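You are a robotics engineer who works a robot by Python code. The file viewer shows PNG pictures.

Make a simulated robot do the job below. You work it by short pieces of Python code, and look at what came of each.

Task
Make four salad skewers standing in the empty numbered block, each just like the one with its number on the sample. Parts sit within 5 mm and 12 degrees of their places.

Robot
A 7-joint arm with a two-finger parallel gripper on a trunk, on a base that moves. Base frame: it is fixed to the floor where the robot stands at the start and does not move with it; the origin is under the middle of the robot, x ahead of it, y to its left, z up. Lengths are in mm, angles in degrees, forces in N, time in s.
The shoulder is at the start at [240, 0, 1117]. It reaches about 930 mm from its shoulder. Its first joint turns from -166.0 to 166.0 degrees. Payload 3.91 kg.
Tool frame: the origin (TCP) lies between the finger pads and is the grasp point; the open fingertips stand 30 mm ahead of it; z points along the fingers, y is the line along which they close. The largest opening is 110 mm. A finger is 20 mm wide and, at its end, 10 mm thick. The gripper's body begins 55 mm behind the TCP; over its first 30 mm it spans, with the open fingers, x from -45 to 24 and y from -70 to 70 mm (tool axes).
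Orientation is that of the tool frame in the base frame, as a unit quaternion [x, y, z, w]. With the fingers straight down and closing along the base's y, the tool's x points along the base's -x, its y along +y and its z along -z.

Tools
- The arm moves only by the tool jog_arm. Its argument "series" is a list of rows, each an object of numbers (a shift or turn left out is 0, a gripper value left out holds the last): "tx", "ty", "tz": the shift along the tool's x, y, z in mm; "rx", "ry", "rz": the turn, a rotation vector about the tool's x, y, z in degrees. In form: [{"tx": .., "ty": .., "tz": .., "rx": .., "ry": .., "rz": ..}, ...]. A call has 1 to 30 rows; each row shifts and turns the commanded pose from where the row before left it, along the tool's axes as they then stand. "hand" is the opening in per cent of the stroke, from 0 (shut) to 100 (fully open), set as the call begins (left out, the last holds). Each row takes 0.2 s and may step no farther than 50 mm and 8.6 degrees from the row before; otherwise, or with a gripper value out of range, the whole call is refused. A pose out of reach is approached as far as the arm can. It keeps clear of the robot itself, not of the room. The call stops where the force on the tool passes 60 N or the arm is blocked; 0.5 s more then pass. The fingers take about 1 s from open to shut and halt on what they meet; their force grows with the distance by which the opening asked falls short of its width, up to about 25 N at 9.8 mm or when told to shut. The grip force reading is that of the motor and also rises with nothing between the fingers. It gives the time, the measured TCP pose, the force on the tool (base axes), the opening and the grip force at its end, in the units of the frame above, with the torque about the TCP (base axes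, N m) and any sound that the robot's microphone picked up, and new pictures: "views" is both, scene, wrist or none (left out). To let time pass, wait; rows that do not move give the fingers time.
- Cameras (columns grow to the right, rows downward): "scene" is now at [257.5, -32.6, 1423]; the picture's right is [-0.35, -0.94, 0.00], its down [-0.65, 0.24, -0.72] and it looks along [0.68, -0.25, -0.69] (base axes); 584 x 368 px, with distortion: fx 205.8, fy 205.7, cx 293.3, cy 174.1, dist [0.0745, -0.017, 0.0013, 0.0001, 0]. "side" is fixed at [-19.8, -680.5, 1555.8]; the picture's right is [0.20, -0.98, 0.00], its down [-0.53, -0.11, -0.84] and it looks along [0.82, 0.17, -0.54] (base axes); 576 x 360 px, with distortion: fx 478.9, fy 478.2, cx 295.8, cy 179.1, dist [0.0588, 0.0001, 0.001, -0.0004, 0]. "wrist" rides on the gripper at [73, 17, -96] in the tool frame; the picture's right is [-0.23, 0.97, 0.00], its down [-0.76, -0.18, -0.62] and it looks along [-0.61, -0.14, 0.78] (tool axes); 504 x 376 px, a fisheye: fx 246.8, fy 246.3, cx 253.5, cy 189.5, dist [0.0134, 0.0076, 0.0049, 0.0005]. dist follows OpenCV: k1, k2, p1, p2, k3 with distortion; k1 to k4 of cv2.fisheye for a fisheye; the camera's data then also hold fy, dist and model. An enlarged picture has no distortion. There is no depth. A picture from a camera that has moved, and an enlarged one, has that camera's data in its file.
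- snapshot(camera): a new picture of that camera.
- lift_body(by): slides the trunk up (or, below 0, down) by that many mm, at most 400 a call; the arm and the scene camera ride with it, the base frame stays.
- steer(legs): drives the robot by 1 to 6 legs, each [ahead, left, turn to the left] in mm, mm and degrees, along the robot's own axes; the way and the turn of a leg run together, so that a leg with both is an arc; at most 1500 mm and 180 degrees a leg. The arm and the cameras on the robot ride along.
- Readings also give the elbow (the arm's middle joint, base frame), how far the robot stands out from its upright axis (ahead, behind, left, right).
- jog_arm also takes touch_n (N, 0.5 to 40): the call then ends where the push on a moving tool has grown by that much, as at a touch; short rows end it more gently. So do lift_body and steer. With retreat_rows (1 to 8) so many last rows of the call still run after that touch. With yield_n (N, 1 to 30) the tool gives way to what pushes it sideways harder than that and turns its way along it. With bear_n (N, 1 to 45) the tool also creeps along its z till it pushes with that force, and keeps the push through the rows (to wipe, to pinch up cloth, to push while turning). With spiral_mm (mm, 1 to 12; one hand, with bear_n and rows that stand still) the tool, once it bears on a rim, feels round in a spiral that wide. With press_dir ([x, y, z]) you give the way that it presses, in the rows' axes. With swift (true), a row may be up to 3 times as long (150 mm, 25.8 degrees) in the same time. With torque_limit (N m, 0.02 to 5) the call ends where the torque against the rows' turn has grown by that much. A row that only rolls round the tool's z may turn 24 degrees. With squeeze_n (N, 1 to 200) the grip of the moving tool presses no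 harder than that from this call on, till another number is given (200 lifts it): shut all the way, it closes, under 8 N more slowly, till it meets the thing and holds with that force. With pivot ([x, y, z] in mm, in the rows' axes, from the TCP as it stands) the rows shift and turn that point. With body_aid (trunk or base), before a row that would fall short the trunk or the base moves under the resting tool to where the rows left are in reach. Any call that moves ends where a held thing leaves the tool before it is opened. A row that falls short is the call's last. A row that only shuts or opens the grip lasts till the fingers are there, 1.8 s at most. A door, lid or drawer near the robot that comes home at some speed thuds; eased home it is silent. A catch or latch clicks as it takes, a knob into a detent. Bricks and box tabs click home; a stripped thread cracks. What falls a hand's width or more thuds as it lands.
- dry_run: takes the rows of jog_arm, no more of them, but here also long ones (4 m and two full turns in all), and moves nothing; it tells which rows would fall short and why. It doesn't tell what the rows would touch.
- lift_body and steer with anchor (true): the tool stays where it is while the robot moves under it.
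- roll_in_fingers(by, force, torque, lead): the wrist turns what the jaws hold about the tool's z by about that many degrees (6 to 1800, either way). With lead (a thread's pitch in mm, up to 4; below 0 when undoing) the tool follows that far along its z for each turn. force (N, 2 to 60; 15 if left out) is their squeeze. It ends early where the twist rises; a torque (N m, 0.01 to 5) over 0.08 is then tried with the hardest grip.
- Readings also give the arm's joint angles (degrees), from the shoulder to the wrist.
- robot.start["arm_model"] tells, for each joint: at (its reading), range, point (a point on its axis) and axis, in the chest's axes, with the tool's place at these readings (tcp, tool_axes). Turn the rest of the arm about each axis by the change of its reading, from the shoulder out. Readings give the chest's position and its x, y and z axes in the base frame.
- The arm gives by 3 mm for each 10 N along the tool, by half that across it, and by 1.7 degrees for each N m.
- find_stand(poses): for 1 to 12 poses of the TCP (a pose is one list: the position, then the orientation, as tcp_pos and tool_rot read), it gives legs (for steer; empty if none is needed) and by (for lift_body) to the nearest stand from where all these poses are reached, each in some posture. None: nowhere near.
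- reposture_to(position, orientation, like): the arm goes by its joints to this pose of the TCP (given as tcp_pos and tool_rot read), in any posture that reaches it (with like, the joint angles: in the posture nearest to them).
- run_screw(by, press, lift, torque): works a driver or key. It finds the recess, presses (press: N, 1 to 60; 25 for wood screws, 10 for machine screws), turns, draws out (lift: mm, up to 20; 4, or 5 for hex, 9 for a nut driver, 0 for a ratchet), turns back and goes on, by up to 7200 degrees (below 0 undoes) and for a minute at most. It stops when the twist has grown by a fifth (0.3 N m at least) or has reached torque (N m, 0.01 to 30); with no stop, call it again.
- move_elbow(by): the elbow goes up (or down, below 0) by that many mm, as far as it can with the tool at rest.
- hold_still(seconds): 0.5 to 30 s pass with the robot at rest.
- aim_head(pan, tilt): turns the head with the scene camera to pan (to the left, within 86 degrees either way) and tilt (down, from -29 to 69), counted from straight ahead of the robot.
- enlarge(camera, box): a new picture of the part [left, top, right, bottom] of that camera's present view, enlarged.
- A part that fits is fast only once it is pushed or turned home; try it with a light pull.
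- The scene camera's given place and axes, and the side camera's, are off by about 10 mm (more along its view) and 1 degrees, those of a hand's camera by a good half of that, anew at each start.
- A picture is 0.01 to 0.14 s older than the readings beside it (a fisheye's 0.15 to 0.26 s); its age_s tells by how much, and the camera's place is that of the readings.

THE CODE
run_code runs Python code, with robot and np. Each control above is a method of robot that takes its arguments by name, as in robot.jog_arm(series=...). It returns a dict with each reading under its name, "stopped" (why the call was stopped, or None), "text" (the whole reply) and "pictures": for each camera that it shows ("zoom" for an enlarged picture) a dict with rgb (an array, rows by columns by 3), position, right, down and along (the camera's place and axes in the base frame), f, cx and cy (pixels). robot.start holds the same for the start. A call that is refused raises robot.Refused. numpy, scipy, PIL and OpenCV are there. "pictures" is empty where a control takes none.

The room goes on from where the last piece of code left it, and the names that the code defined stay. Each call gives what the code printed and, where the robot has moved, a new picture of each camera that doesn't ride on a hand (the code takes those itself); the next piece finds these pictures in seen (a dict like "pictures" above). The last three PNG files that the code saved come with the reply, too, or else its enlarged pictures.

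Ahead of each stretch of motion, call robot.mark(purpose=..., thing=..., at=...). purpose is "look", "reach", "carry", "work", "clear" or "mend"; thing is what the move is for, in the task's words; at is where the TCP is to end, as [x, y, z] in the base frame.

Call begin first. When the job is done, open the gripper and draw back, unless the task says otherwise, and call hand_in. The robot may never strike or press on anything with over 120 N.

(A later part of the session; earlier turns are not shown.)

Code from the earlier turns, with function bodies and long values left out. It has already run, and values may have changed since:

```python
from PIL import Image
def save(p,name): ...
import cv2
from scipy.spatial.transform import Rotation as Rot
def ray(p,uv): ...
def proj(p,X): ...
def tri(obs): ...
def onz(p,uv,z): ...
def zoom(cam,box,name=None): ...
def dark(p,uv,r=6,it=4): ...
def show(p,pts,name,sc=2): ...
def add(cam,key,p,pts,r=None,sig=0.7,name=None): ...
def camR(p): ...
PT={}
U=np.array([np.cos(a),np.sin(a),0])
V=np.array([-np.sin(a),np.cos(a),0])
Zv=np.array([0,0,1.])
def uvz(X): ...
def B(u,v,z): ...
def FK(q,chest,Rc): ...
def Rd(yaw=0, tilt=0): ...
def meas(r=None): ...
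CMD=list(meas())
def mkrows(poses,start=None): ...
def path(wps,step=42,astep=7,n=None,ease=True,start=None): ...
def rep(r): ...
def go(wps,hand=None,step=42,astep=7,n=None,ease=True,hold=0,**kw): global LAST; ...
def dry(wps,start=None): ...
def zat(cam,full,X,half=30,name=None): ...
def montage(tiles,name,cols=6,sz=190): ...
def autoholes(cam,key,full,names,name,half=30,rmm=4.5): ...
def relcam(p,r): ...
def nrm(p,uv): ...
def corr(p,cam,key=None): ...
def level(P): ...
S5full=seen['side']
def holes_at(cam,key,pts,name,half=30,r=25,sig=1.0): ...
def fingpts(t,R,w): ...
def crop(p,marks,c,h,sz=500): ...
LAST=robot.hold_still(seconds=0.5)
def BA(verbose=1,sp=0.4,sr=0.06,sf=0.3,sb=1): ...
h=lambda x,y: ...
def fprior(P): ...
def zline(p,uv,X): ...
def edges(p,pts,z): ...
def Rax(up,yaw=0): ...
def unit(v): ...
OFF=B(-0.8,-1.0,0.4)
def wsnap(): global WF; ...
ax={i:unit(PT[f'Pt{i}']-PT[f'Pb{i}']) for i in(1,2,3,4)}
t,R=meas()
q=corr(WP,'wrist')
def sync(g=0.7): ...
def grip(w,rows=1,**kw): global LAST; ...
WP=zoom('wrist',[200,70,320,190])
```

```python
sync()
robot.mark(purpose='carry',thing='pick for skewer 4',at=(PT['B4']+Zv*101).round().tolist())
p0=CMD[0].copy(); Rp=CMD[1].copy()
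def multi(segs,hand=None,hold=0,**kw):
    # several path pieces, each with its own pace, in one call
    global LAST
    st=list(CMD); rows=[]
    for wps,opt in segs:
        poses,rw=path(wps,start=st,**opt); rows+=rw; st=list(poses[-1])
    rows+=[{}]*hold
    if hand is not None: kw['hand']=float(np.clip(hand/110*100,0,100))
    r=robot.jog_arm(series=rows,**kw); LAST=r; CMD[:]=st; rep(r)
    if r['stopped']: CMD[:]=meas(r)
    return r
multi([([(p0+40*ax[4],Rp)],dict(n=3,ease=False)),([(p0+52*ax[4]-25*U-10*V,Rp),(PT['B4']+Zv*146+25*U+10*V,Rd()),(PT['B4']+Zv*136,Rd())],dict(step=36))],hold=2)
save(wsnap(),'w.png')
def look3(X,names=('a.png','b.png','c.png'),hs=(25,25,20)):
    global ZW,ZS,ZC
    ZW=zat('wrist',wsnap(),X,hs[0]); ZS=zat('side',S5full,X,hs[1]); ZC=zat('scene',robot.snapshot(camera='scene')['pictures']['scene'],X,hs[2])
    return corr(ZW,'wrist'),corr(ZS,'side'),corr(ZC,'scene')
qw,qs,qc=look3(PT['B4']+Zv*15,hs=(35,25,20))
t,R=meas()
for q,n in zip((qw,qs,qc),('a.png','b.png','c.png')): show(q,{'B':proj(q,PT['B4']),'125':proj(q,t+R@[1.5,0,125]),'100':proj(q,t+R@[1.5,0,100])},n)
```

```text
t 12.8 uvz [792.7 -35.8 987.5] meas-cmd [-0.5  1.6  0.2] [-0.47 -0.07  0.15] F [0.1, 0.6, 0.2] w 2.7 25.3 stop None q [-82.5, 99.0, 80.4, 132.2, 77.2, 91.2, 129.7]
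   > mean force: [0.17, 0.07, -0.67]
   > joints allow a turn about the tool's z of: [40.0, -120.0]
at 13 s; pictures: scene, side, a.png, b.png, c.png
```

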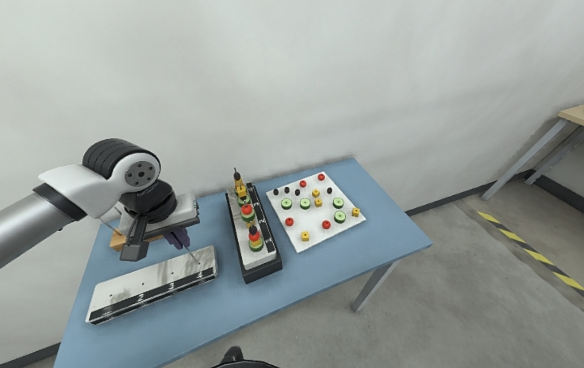

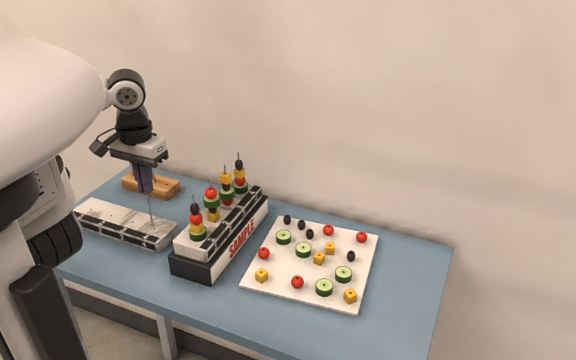

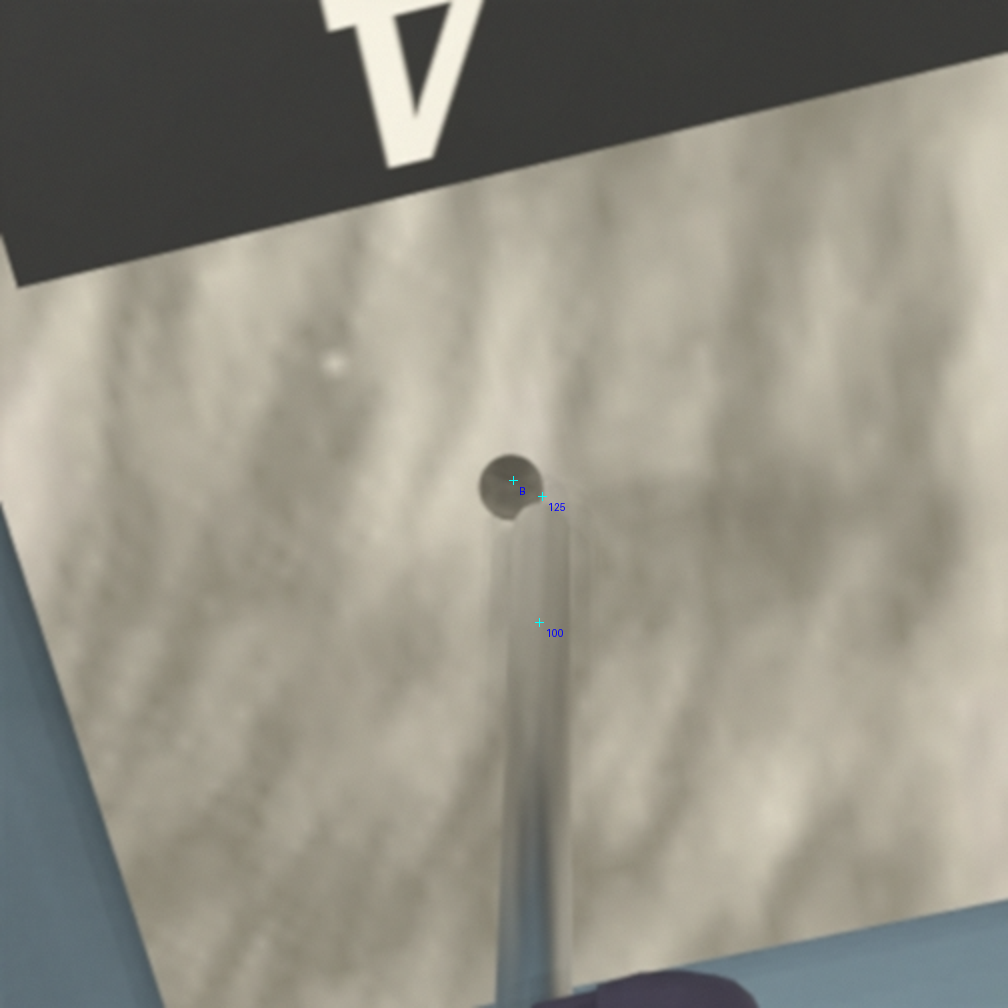

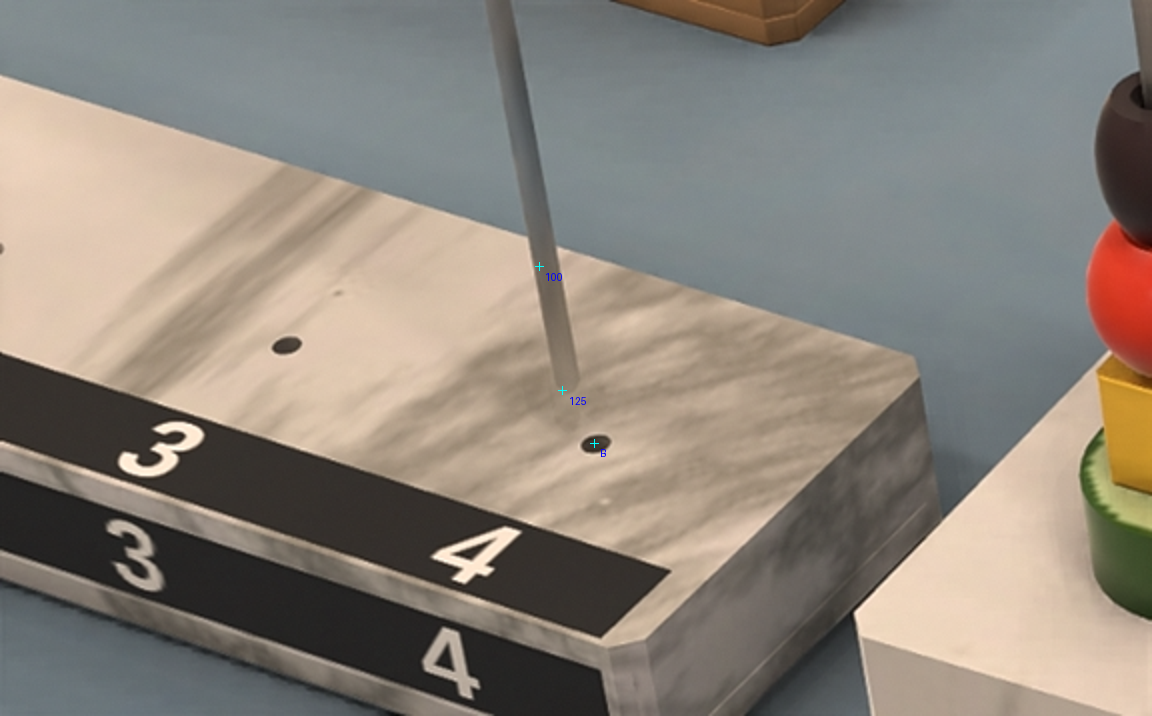

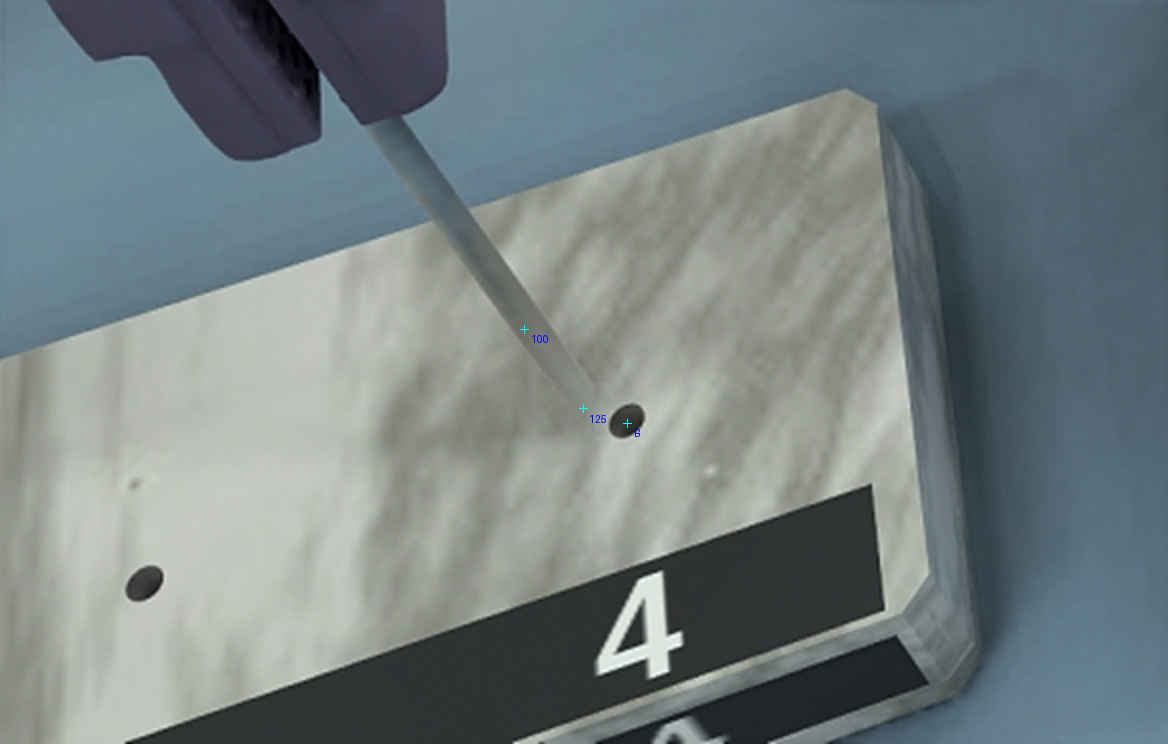

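```python
from scipy.ndimage import map_coordinates, gaussian_filter
def fitrod(q,A,Bp,rad=2.0,rng=2.5,n=60):
    # rod roughly from A to Bp; gives the two ends shifted across the view, and a score
    img=q['rgb'].astype(np.float32); s=np.linspace(0,1,n); X=A+np.outer(s,Bp-A)
    nn=unit(np.cross(Bp-A,A-q['position'])); off=np.arange(-(rng+rad+1),rng+rad+1.001,0.05)
    P=X[:,None,:]+off[None,:,None]*nn; m=proj(q,P.reshape(-1,3)).reshape(n,len(off),2)
    H,Wd=img.shape[:2]; ok=((m[...,0]>0)&(m[...,0]<Wd-1)&(m[...,1]>0)&(m[...,1]<H-1)).all(1)
    st=np.stack([map_coordinates(img[...,c],[m[...,1],m[...,0]],order=3,mode='nearest') for c in range(3)],-1)
    g=np.linalg.norm(gaussian_filter(st,(0.8,2.0,0),order=(0,1,0)),axis=-1); g=np.sqrt(g)*ok[:,None]
    c=np.arange(-rng,rng+.001,0.05); a,b=np.meshgrid(c,c,indexing='ij'); best=None
    ctr=a[...,None]+(b-a)[...,None]*s
    sc=0
    for sg in(-1,1):
        idx=np.clip(np.round((ctr+sg*rad-off[0])/0.05).astype(int),0,len(off)-1); sc=sc+g[np.arange(n),idx].sum(-1)
    i,j=np.unravel_index(sc.argmax(),sc.shape)
    return A+c[i]*nn,Bp+c[j]*nn,sc.max()/max(ok.sum(),1),(c[i],c[j])
def shiftcam(q,X,uv):
    # turn the picture's principal point so that X falls on uv
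    d=np.array(uv)-proj(q,X); q=dict(q); q['cx']+=d[0]; q['cy']+=d[1]; return q
def rodline(obs,z0,z1):
    M=[];b=[]
    for q,A,Bp in obs:
        nn=unit(np.cross(A-q['position'],Bp-q['position']))
        for X in(A,Bp):
            s=(X[2]-z0)/(z1-z0); M.append([nn[0]*(1-s),nn[1]*(1-s),nn[0]*s,nn[1]*s]); b.append(nn@q['position']-nn[2]*X[2])
    x,res,_,_=np.linalg.lstsq(np.array(M),np.array(b),rcond=None)
    return np.array([x[0],x[1],z0]),np.array([x[2],x[3],z1]),(np.array(M)@x-b).round(2)
def holefit(q,X,rad=2.35):
    # centre of a dark round hole, robust to a part being hidden
    img=q['rgb'].astype(np.float32).mean(2); c=np.arange(-2,2.01,0.05); a,b=np.meshgrid(c,c,indexing='ij'); th=np.linspace(0,2*np.pi,48,endpoint=False)
    img=gaussian_filter(img,0.8); J=np.stack([proj(q,X+e)-proj(q,X-e) for e in(U*.5,V*.5)],1); p0=proj(q,X); sc=0
    for t_ in th:
        v=[]
        for r in(rad-.25,rad+.25):
            m=p0+np.stack([a+r*np.cos(t_),b+r*np.sin(t_)],-1)@J.T; v.append(map_coordinates(img,[m[...,1],m[...,0]],order=1))
        d=v[1]-v[0]; sc=sc+np.sign(d)*np.sqrt(np.abs(d))
    i,j=np.unravel_index(sc.argmax(),sc.shape); return p0+J@[c[i],c[j]],(round(c[i],2),round(c[j],2))
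def pickvshole(i,x0=0,ztip=125,name='a.png',use=(0,1,2)):
    Hh=PT[f'B{i}']; t,R=meas(); qs_=look3(Hh+Zv*30,hs=(35,28,22)); obs=[];tiles=[]
    for k,q in enumerate(qs_):
        if k not in use: continue
        uv,d=holefit(q,Hh); q=shiftcam(q,Hh,uv)
        A,Bp,sc,c=fitrod(q,t+R@[x0,0,(55,40,50)[k]],t+R@[x0,0,ztip-6],rng=3); obs.append((q,A,Bp)); print(k,'hole off',d,'rod',np.round(c,2),round(sc,2))
        nn=unit(np.cross(Bp-A,A-q['position'])); s=q['f']/((Hh-q['position'])@q['along'])
        tiles.append((str(k),q,[uv,proj(q,Bp+2*nn),proj(q,Bp-2*nn),proj(q,Bp+(A-Bp)*.3+2*nn)],proj(q,Hh+Zv*12),22*s))
    montage(tiles,name,cols=3,sz=420)
    X0,X1,res=rodline(obs,Hh[2],Hh[2]+100); print('axis at the hole',uvz(X0-Hh),'lean per 100',uvz(X1-X0),'res',res)
    print('in tool',R.T@(X0-t),R.T@(X1-t))
    return X0,X1
X0,X1=pickvshole(4,1)
```

```text
0 hole off (np.float64(0.25), np.float64(-0.45)) rod [-0.15 -0.1 ] 3.4
1 hole off (np.float64(0.15), np.float64(-0.2)) rod [0.7 0.4] 5.12
2 hole off (np.float64(0.45), np.float64(0.1)) rod [0.4 0.4] 4.69
axis at the hole [-0.8  2.6  0. ] lean per 100 [  0.3  -0.8 100. ] res [ 0.01 -0.03  0.02 -0.06 -0.03  0.08]
in tool [  0.49  -0.09 136.25] [ 0.04 -0.06 36.25]
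at 13 s; pictures: a.png
```

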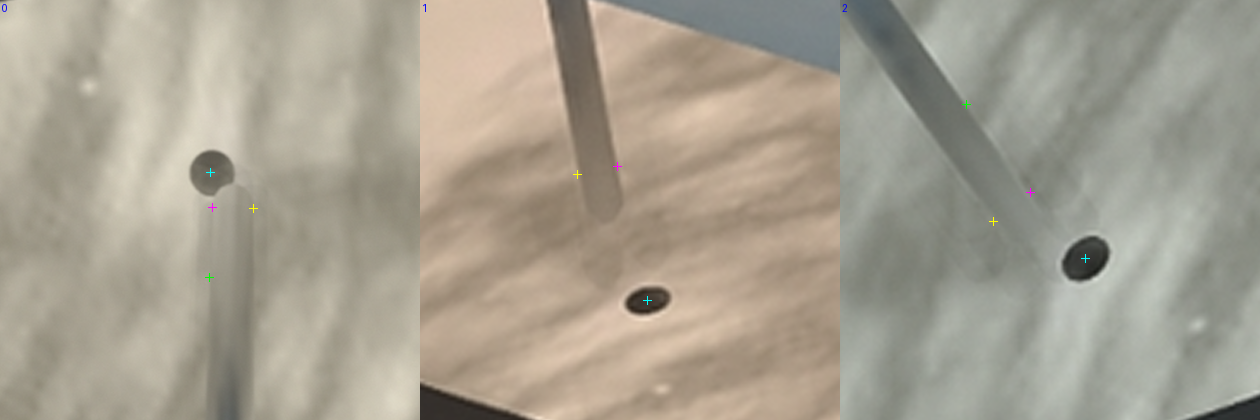

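```python
def align(i,X0,X1,dz,lean=True):
    # pose that puts the measured axis upright through the hole, dz lower
    t,R=meas(); a=unit(X1-X0); w=np.cross(a,Zv) if lean else np.zeros(3); Q=Rot.from_rotvec(w).as_matrix()
    return PT[f'B{i}']+Q@(t-X0)-dz*Zv,Q@R
sync(1)
go([align(4,X0,X1,7)],n=2,hold=2)
X0,X1=pickvshole(4,0.3)
```

```text
t 13.7 uvz [793.7 -38.8 980.4] meas-cmd [ 0.6 -1.5 -0.1] [ 0.34 -0.    0.  ] F [0.3, 0.8, 0.2] w 2.7 25.6 stop None q [-82.4, 98.2, 81.4, 132.5, 78.2, 90.3, 129.4]
   > mean force: [0.49, -0.32, 0.04]
   > joints allow a turn about the tool's z of: [40.0, -140.0]
0 hole off (np.float64(-0.3), np.float64(-1.15)) rod [ 0.15 -0.15] 4.36
1 hole off (np.float64(0.15), np.float64(-0.2)) rod [-0.15 -0.45] 5.18
2 hole off (np.float64(0.45), np.float64(0.2)) rod [-0.2  -0.55] 4.68
axis at the hole [ 0.4 -1.8  0. ] lean per 100 [ -0.4   0.1 100. ] res [ 0.03  0.03  0.05  0.07 -0.07 -0.09]
in tool [  0.75   0.35 129.14] [ 0.69 -0.15 29.14]
at 14 s; pictures: scene, side, a.png
```

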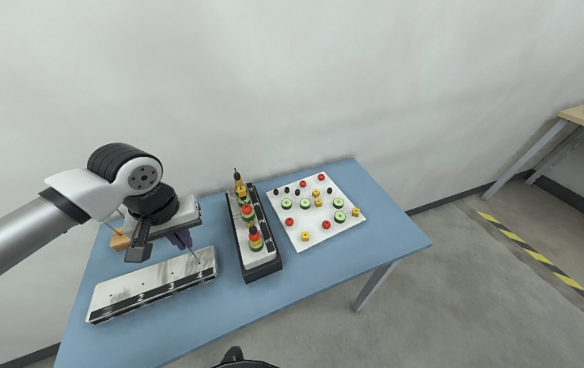

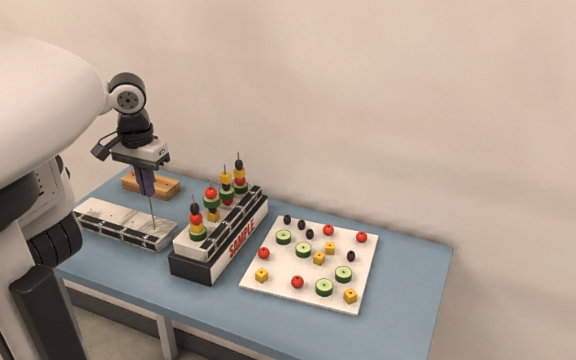

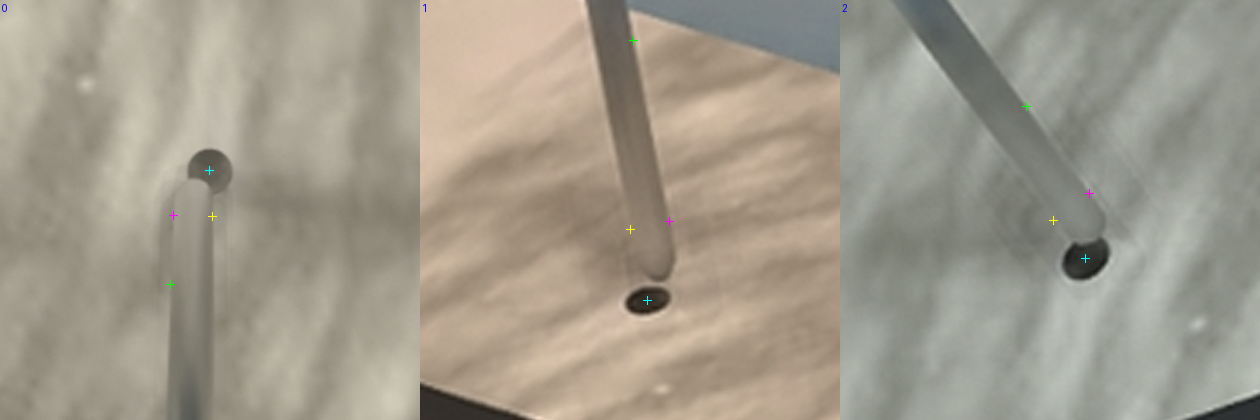

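```python
sync(1)
p0=CMD[0].copy(); Rp=CMD[1].copy(); d=(PT['B4']-X0)*0.9
multi([([(p0+d-0.5*Zv,Rp)],dict(n=2,ease=False)),([(p0+d-8*Zv,Rp)],dict(n=3,ease=False)),([(p0+d-32*Zv,Rp)],dict(n=7,ease=False))],touch_n=5)
print(LAST['ft_torque'])
qw,qs,qc=look3(PT['B4']+Zv*30,hs=(35,35,25)); save(qs,'a.png'); save(qw,'b.png')
```

```text
t 16.7 uvz [794.1 -36.8 953.6] meas-cmd [0.7 0.4 5.2] [-0. -0.  0.] F [0.3, -0.5, 0.7] w 2.7 25.0 stop stopped in row 12: the force on the tool changed by as much as was asked; the commanded pose now lies on the row's line, as far along as the tool got q [-82.4, 96.4, 85.5, 133.0, 82.2, 88.5, 129.4]
   > joints allow a turn about the tool's z of: [40.0, -210.0]
   > stopped in row 12: the force on the tool changed by as much as was asked; the commanded pose now lies on the row's line, as far along as the tool got
[0.01, 0.0, 0.0]
at 17 s; pictures: scene, side, a.png, b.png
```

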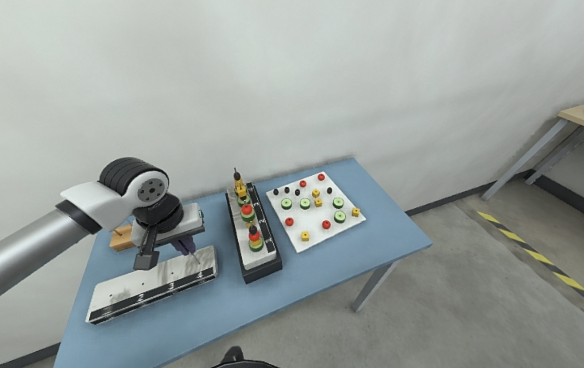

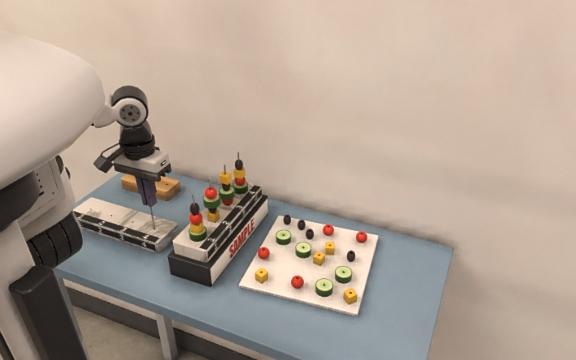

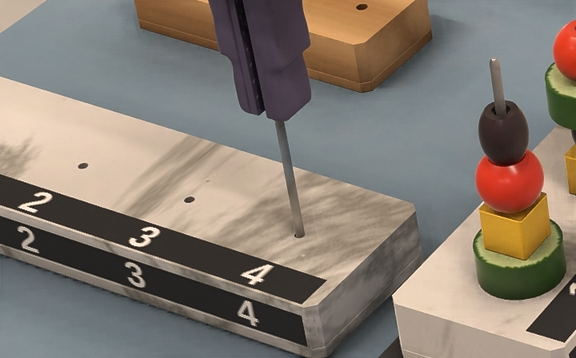

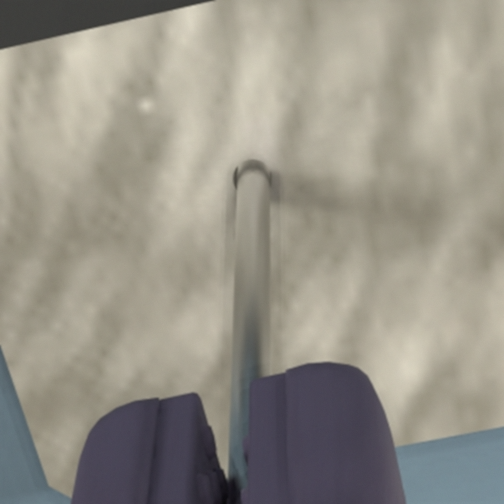

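```python
def next_pick(i):
    robot.mark(purpose='clear',thing='pick in the block',at=(CMD[0]+45*Zv).round().tolist())
    grip(15)
    p0=CMD[0].copy(); Rp=CMD[1].copy(); a=ax[i]; T=PT[f'Pt{i}']
    robot.mark(purpose='reach',thing=f'pick for skewer {i}',at=(T-4*a).round().tolist())
    d=unit((T-p0)*[1,1,0])
    multi([([(p0+38*Zv,Rp)],dict(n=2,ease=False)),([(p0+54*Zv+22*d,Rp),(T+56*a-22*d,Rax(a)),(T+42*a,Rax(a))],dict(step=40,ease=False)),([(T-4*a,Rax(a))],dict(n=3))])
    grip(0)
next_pick(3)
save(wsnap(),'w.png'); zoom('side',[115,120,205,240],'b.png');
```

```text
t 17.5 uvz [793.2 -37.2 953. ] meas-cmd [-0.9 -0.4 -0.6] [0. 0. 0.] F [-0.4, -0.2, -0.1] w 15.1 0.1 stop None q [-82.6, 96.4, 85.4, 133.2, 82.2, 88.5, 129.4]
   > mean force: [0.4, -0.28, -0.27]
   > joints allow a turn about the tool's z of: [40.0, -210.0]
t 20.1 uvz [956.   85.6 945.9] meas-cmd [-1.3  0.8 -3.1] [-0.18  0.   -0.19] F [0.5, 0.4, -0.4] w 15.1 0.1 stop None q [-71.6, 93.9, 88.4, 95.8, 87.3, 88.3, 155.6]
   > joints allow a turn about the tool's z of: [10.0, -330.0]
t 20.8 uvz [956.   85.6 945.9] meas-cmd [-1.3  0.8 -3.1] [-0.18  0.   -0.19] F [0.1, -0.4, 0.3] w 2.9 25.6 stop None q [-71.7, 93.9, 88.4, 95.9, 87.3, 88.3, 155.6]
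   > mean force: [0.21, -0.28, -0.17]
   > joints allow a turn about the tool's z of: [10.0, -330.0]
at 21 s; pictures: scene, side, w.png, b.png
```

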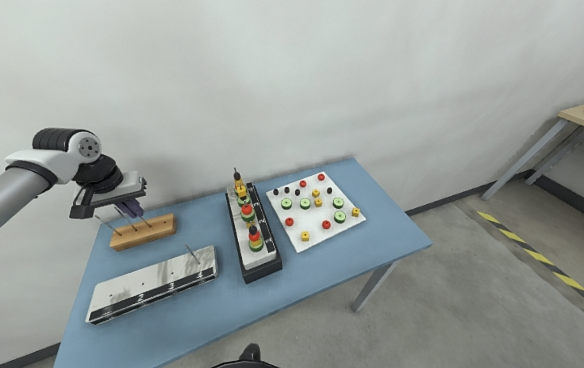

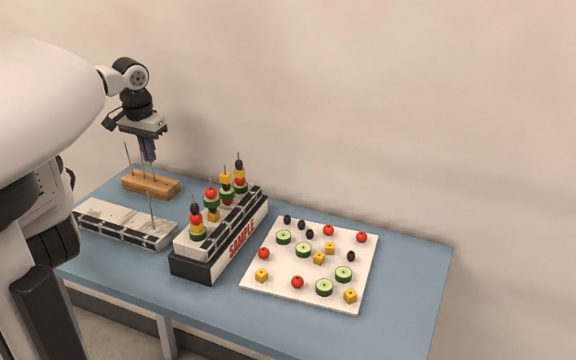

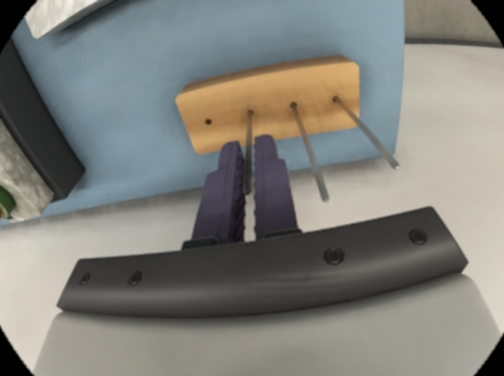

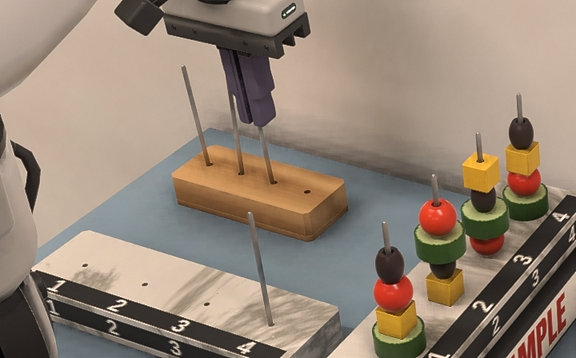

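```python
def carry_pick(i,yaw=0):
    global ZT
    sync(0.8); t,R=meas(); a=ax[i]; Hh=PT[f'B{i}']
    tt=R.T@(PT[f'Pt{i}']-t); ZT=130+tt[2]; print('top in tool',tt)
    robot.mark(purpose='carry',thing=f'pick for skewer {i}',at=(Hh+Zv*(ZT-25)).round().tolist())
    p0=CMD[0].copy(); Rp=CMD[1].copy(); Rt=Rd(yaw); E=Hh-Rt@[tt[0]*.7,0,ZT+4.5]; d=unit((E-p0)*[1,1,0])
    multi([([(p0+38*a,Rp)],dict(n=3,ease=False)),([(p0+52*a+22*d,Rp),(E+24*Zv-16*d,Rt),(E+16*Zv,Rt)],dict(step=38,ease=False)),([(E,Rt)],dict(n=3))],hold=2)
    return pickvshole(i,tt[0]*.7,ZT)
X0,X1=carry_pick(3)
```

```text
top in tool [-1.49 -0.84 -7.  ]
t 23.5 uvz [793.4  24.2 981.6] meas-cmd [-0.  -0.4  2.8] [ 0.   0.  -0.2] F [0.9, -0.5, 0.0] w 3.0 25.3 stop None q [-89.3, 97.2, 81.8, 128.2, 79.2, 92.1, 140.2]
   > mean force: [0.03, -0.16, -0.18]
   > joints allow a turn about the tool's z of: [30.0, -160.0]
0 hole off (np.float64(-0.35), np.float64(0.2)) rod [-0.95 -0.85] 5.54
1 hole off (np.float64(0.0), np.float64(-0.4)) rod [-1.05 -1.35] 4.94
2 hole off (np.float64(0.55), np.float64(0.15)) rod [-1.1 -1.3] 5.05
axis at the hole [-0.9  0.7  0. ] lean per 100 [  0.6   0.  100. ] res [-0.01 -0.01 -0.03 -0.03  0.04  0.03]
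in tool [ -0.19   1.08 130.25] [-0.74  1.09 30.25]
at 24 s; pictures: scene, side, a.png
```

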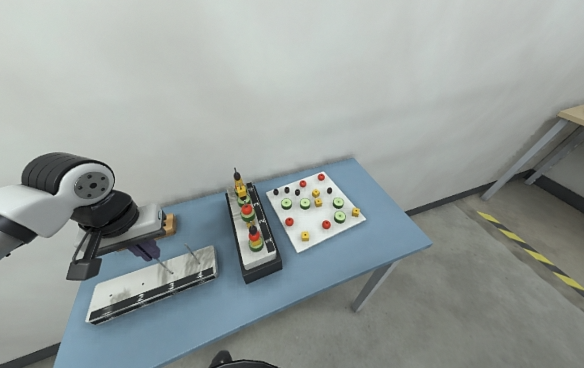

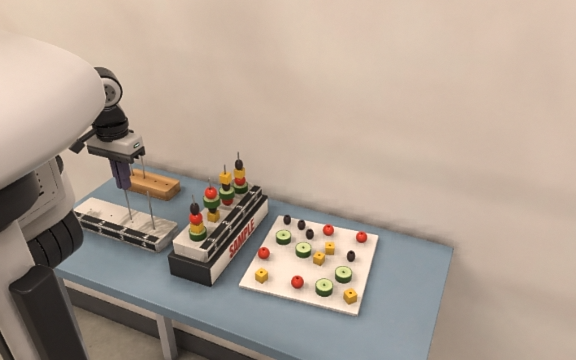

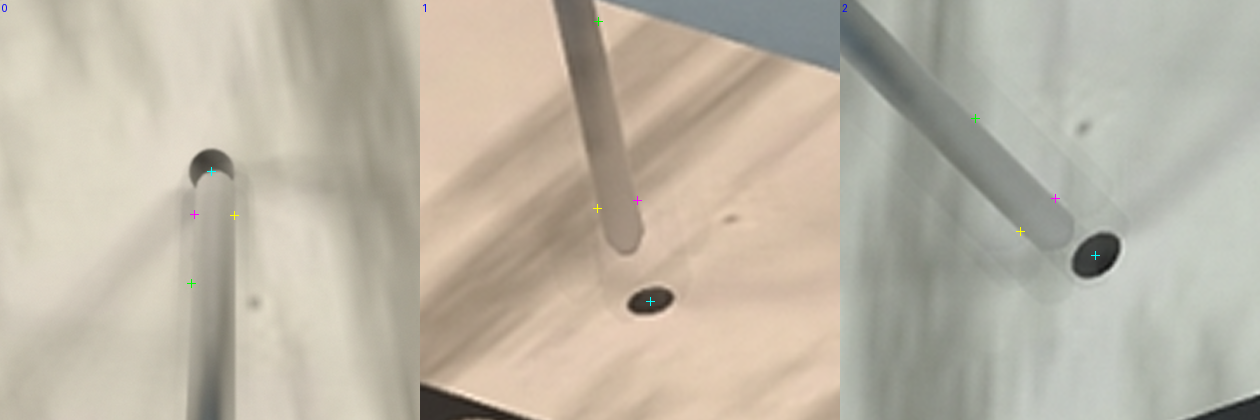

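```python
def insert_pick(i,X0,X1,gain=0.9):
    sync(1); p0=CMD[0].copy(); Rp=CMD[1].copy(); d=(PT[f'B{i}']-X0)*gain; gap=p0[2]-ZT-PT[f'B{i}'][2]
    a=unit(X1-X0); Q=Rot.from_rotvec(0.7*np.cross(a,Zv)).as_matrix(); p1=X0+d+Q@(p0-X0); R1_=Q@Rp
    multi([([(p1-max(gap-2.5,0.3)*Zv,R1_)],dict(n=2,ease=False)),([(p1-(gap+4)*Zv,R1_)],dict(n=3,ease=False)),([(p1-(gap+22)*Zv,R1_)],dict(n=4,ease=False)),([(p1-(gap+29)*Zv,R1_)],dict(n=3,ease=False))],touch_n=5)
    dep=PT[f'B{i}'][2]-(meas()[0][2]-ZT); print('depth',dep); return dep
dep=insert_pick(3,X0,X1)
if dep>22:
    next_pick(2)
save(wsnap(),'w.png'); zoom('side',[85,120,205,240],'b.png');
```

```text
t 26.5 uvz [794.5  23.1 949.9] meas-cmd [ 0.8 -0.5  4.6] [-0.12  0.12  0.  ] F [0.2, -0.2, 1.0] w 3.0 25.6 stop stopped in row 12: the force on the tool changed by as much as was asked; the commanded pose now lies on the row's line, as far along as the tool got q [-89.3, 95.2, 86.0, 129.2, 83.5, 89.9, 139.8]
   > joints allow a turn about the tool's z of: [30.0, -250.0]
   > stopped in row 12: the force on the tool changed by as much as was asked; the commanded pose now lies on the row's line, as far along as the tool got
depth 24.44840106909794
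t 27.4 uvz [794.5  23.1 949.9] meas-cmd [0. 0. 0.] [ 0.12  0.1  -0.  ] F [0.5, 0.2, -0.2] w 14.8 0.1 stop None q [-89.3, 95.2, 86.0, 129.2, 83.5, 89.9, 139.8]
   > mean force: [-0.12, 0.06, 0.19]
   > joints allow a turn about the tool's z of: [30.0, -250.0]
t 30.0 uvz [971.3 120.  947. ] meas-cmd [ 0.6 -0.4 -3.1] [0.1  0.04 0.16] F [-0.2, 1.0, -0.7] w 14.8 0.0 stop None q [-66.8, 94.8, 90.1, 82.9, 84.0, 94.3, 164.1]
   > joints allow a turn about the tool's z of: [0.0, -350.0]
t 30.8 uvz [971.3 120.2 946.9] meas-cmd [ 0.7 -0.3 -3.2] [0.1  0.04 0.16] F [0.6, 0.7, -0.2] w 3.1 25.0 stop None q [-66.8, 94.8, 90.1, 82.9, 84.0, 94.3, 164.1]
   > mean force: [-0.08, 0.1, 0.1]
   > joints allow a turn about the tool's z of: [0.0, -350.0]
at 31 s; pictures: scene, side, w.png, b.png
```

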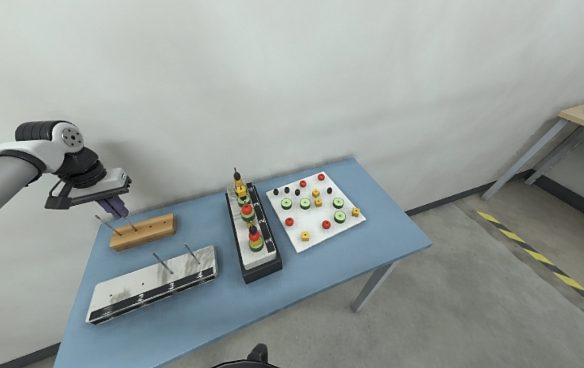

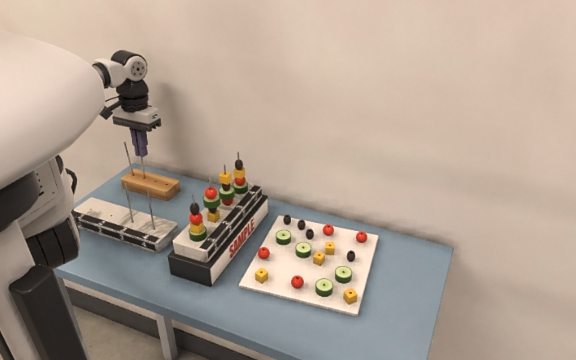

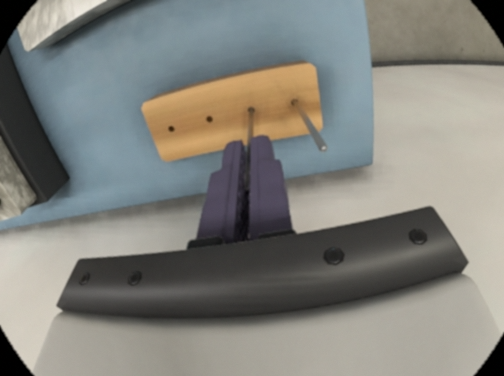

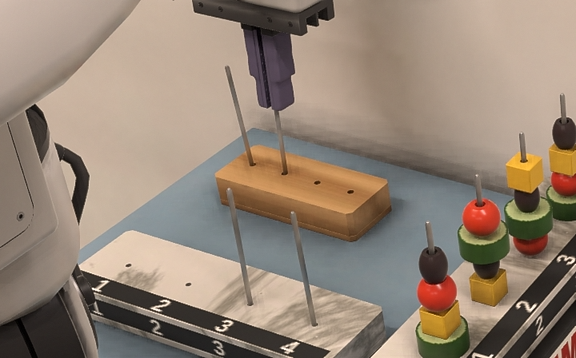

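```python
def carry_pick(i,yaw=0,use=(0,1,2)):
    global ZT
    t,R=meas(); a=ax[i]; Hh=PT[f'B{i}']
    tt=R.T@(PT[f'Pt{i}']-t); ZT=130+tt[2]; print('top in tool',tt)
    robot.mark(purpose='carry',thing=f'pick for skewer {i}',at=(Hh+Zv*(ZT-25)).round().tolist())
    p0=CMD[0].copy(); Rp=CMD[1].copy(); Rt=Rd(yaw); E=Hh-Rt@[tt[0]*.5,0.4,ZT+5.5]; d=unit((E-p0)*[1,1,0])
    multi([([(p0+38*a,Rp)],dict(n=3,ease=False)),([(p0+50*a+22*d,Rp),(E+24*Zv-16*d,Rt),(E+16*Zv,Rt)],dict(step=38,ease=False)),([(E,Rt)],dict(n=3))],hold=2)
    return pickvshole(i,tt[0]*.5,ZT,use=use)
X0,X1=carry_pick(2)
```

```text
top in tool [ 0.89  0.29 -7.13]
t 33.6 uvz [797.3  87.8 978. ] meas-cmd [ 0.8  1.5 -1.5] [0.24 0.09 0.15] F [0.6, 0.2, -0.7] w 3.0 25.0 stop None q [-94.1, 96.1, 82.7, 122.4, 80.8, 92.9, 151.4]
   > mean force: [-0.34, 0.12, -0.2]
   > joints allow a turn about the tool's z of: [20.0, -190.0]
0 hole off (np.float64(-0.9), np.float64(-1.7)) rod [ 0.75 -0.  ] 4.63
1 hole off (np.float64(0.25), np.float64(-0.05)) rod [-0.45  0.4 ] 5.95
2 hole off (np.float64(0.35), np.float64(0.15)) rod [-0.15  0.35] 6.46
axis at the hole [1.2 0.6 0. ] lean per 100 [ -1.9  -0.3 100. ] res [-0.01  0.   -0.03  0.01  0.04 -0.01]
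in tool [ -0.18  -0.04 126.84] [ 1.86 -0.75 26.84]
at 34 s; pictures: scene, side, a.png
```

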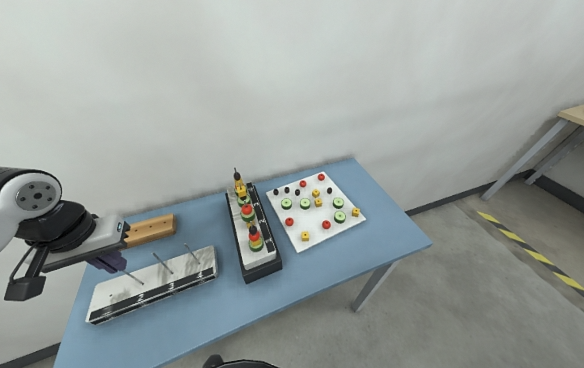

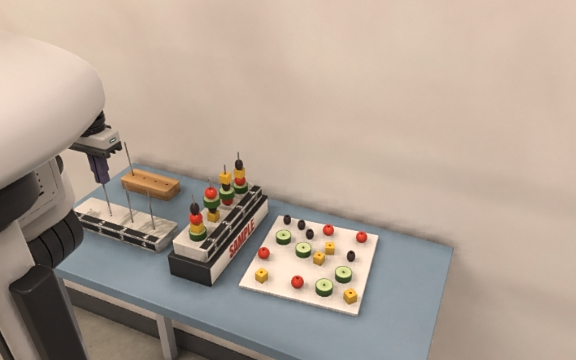

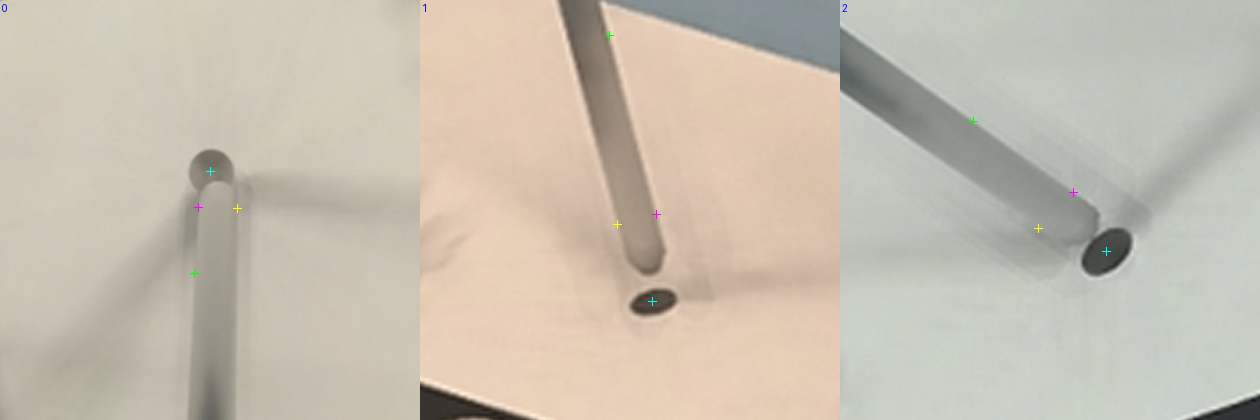

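```python
def next_pick(i,yaw=0):
    robot.mark(purpose='clear',thing='pick in the block',at=(CMD[0]+45*Zv).round().tolist())
    grip(15)
    p0=CMD[0].copy(); Rp=CMD[1].copy(); a=ax[i]; T=PT[f'Pt{i}']
    robot.mark(purpose='reach',thing=f'pick for skewer {i}',at=(T-4*a).round().tolist())
    d=unit((T-p0)*[1,1,0])
    multi([([(p0+42*Zv,Rp)],dict(n=2,ease=False)),([(p0+58*Zv+22*d,Rp),(T+58*a-22*d,Rax(a,yaw)),(T+44*a,Rax(a,yaw))],dict(step=40,ease=False)),([(T-2*a,Rax(a,yaw))],dict(n=3))])
    grip(0)
dep=insert_pick(2,X0,X1)
if dep>22:
    next_pick(1,15)
save(wsnap(),'w.png'); zoom('side',[85,120,205,240],'b.png');
```

```text
t 36.6 uvz [795.5  86.4 950.2] meas-cmd [-2.4 -1.2  5.2] [ 0.16 -0.32  0.  ] F [1.0, -0.3, 0.7] w 3.0 25.0 stop stopped in row 12: the force on the tool changed by as much as was asked; the commanded pose now lies on the row's line, as far along as the tool got q [-94.0, 94.3, 86.1, 122.6, 83.6, 91.3, 151.5]
   > joints allow a turn about the tool's z of: [20.0, -260.0]
   > stopped in row 12: the force on the tool changed by as much as was asked; the commanded pose now lies on the row's line, as far along as the tool got
depth 23.836899831308983
t 37.3 uvz [795.5  86.4 950.2] meas-cmd [0. 0. 0.] [0. 0. 0.] F [0.6, 0.1, 0.3] w 14.7 0.1 stop None q [-94.0, 94.3, 86.1, 122.6, 83.6, 91.3, 151.5]
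   > mean force: [0.16, -0.17, 0.08]
   > joints allow a turn about the tool's z of: [20.0, -260.0]
t 39.8 uvz [959.7 158.7 950.5] meas-cmd [ 1.2  1.7 -1.6] [-0.35  0.44 -0.14] F [0.2, -0.3, 1.1] w 14.7 0.1 stop None q [-73.5, 94.3, 88.8, 86.5, 86.1, 88.6, 151.9]
   > joints allow a turn about the tool's z of: [20.0, -330.0]
t 40.5 uvz [959.7 158.7 950.5] meas-cmd [ 1.2  1.7 -1.6] [-0.35  0.44 -0.14] F [-0.3, -0.3, -0.5] w 3.3 25.5 stop None q [-73.5, 94.3, 88.8, 86.5, 86.1, 88.6, 151.9]
   > mean force: [-0.06, 0.17, 0.01]
   > joints allow a turn about the tool's z of: [20.0, -330.0]
at 41 s; pictures: scene, side, w.png, b.png
```

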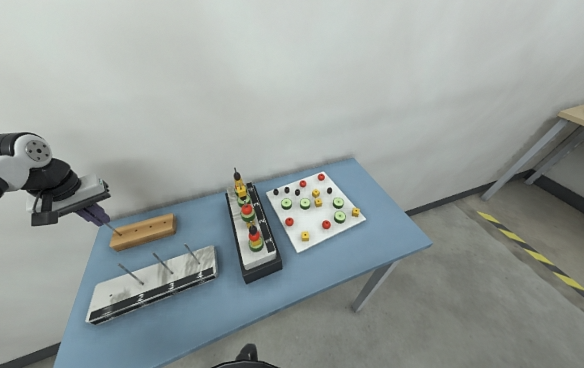

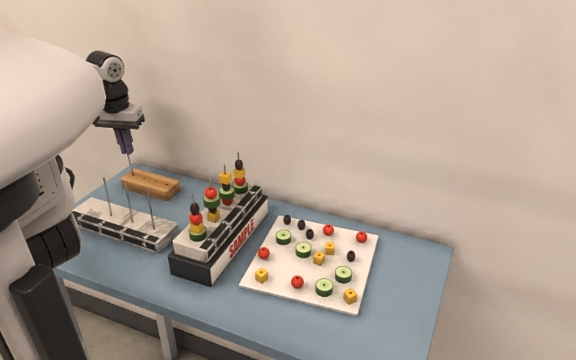

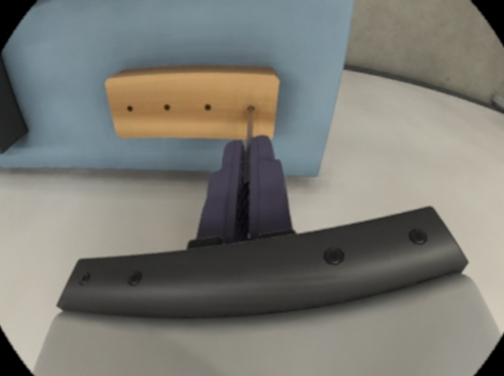

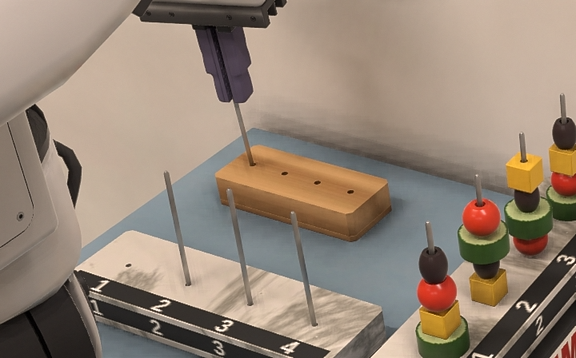

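```python
X0,X1=carry_pick(1,15)
```

```text
top in tool [ 1.58 -1.3  -3.69]
t 43.2 uvz [799.9 148.6 981.8] meas-cmd [ 1.5 -0.  -1.2] [-0.    0.11 -0.34] F [-0.5, 0.1, -0.1] w 3.3 24.4 stop None q [-96.7, 97.0, 83.8, 114.6, 81.0, 92.8, 146.4]
   > mean force: [-0.51, 0.38, -0.06]
   > joints allow a turn about the tool's z of: [20.0, -200.0]
0 hole off (np.float64(-1.05), np.float64(0.65)) rod [ 0.05 -0.05] 5.25
1 hole off (np.float64(0.2), np.float64(0.05)) rod [-0.6  -0.35] 6.95
2 hole off (np.float64(0.3), np.float64(0.2)) rod [-0.5 -0.4] 6.39
axis at the hole [ 1.  -0.4  0. ] lean per 100 [ -0.3  -0.1 100. ] res [-0.    0.   -0.02  0.03  0.02 -0.03]
in tool [  1.16   0.18 130.66] [ 1.64  0.15 30.66]
at 43 s; pictures: scene, side, a.png
```

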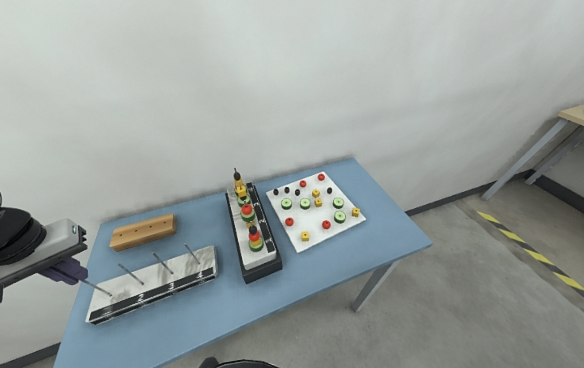

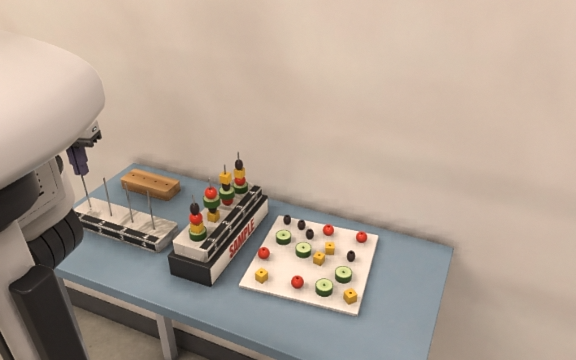

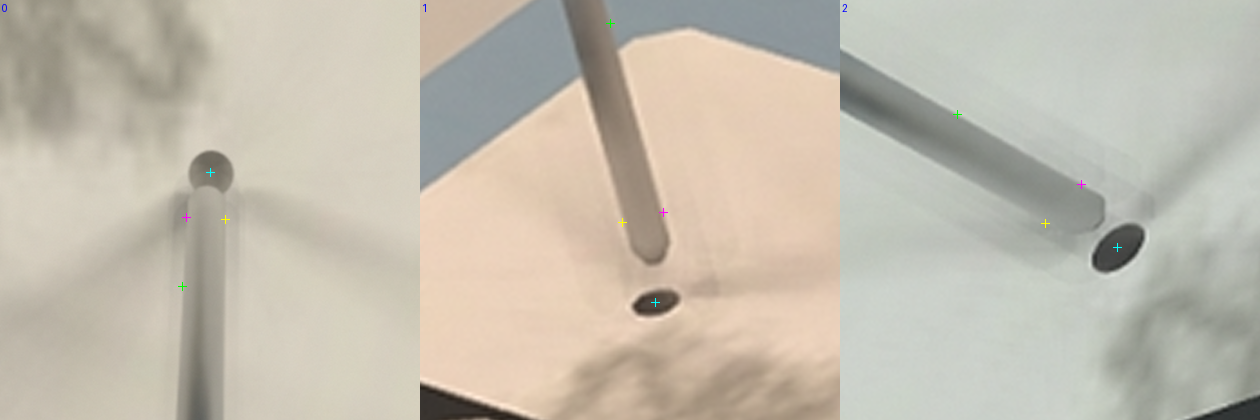

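```python
dep=insert_pick(1,X0,X1)
if dep>22:
    robot.mark(purpose='clear',thing='pick in the block',at=(CMD[0]+45*Zv).round().tolist())
    grip(16)
def topview(q,C,half,res=0.25):
    g=np.arange(-half,half,res); X=C+(-g[:,None,None])*U+(-g[None,:,None])*V
    m=proj(q,X.reshape(-1,3)).reshape(len(g),len(g),2).astype(np.float32)
    return cv2.remap(q['rgb'],m[...,0],m[...,1],cv2.INTER_CUBIC)
p=zoom('scene',[262,165,372,260]); Image.fromarray(topview(corr(p,'scene'),B(860,-390,845),150,0.3)).save('a.png')
zoom('side',[70,150,190,250],'b.png');
for n in sorted(PT):
    if n[0] in 'HKTO': print(n,uvz(PT[n]))
```

```text
t 46.3 uvz [799.1 148.5 952.4] meas-cmd [-0.2 -0.5  3.9] [-0.26  0.34  0.11] F [-0.4, -0.4, 0.2] w 3.3 24.9 stop stopped in row 12: the force on the tool changed by as much as was asked; the commanded pose now lies on the row's line, as far along as the tool got q [-96.7, 95.2, 87.0, 115.2, 83.9, 91.0, 146.2]
   > joints allow a turn about the tool's z of: [20.0, -270.0]
   > stopped in row 12: the force on the tool changed by as much as was asked; the commanded pose now lies on the row's line, as far along as the tool got
depth 25.054418205337242
t 47.1 uvz [799.  148.6 952.4] meas-cmd [-0.   0.1  0. ] [0.11 0.   0.  ] F [0.3, 0.2, -0.1] w 16.2 0.0 stop None q [-96.7, 95.2, 86.9, 115.2, 83.9, 91.0, 146.2]
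   > mean force: [0.19, -0.16, 0.37]
   > joints allow a turn about the tool's z of: [20.0, -270.0]
H1 [ 763.4 -324.2  849.3]
H2 [ 780.5 -511.   849.3]
H3 [ 859.1 -416.5  849.2]
H4 [ 899.  -427.1  849.2]
K1 [ 895.7 -315.8  844.7]
K2 [ 873.1 -374.2  844.5]
K3 [ 834.6 -479.8  844.6]
K4 [ 784.2 -455.   844.5]
O1 [ 956.3 -299.1  851.3]
O2 [ 950.6 -338.5  851.3]
O3 [ 926.5 -368.7  851.3]
O4 [ 891.6 -478.6  851.3]
T1 [ 773.8 -400.4  851.7]
T2 [ 825.7 -299.2  851.6]
T3 [ 957.4 -403.9  851.6]
T4 [ 963.1 -482.5  851.6]
at 47 s; pictures: scene, side, a.png, b.png
```

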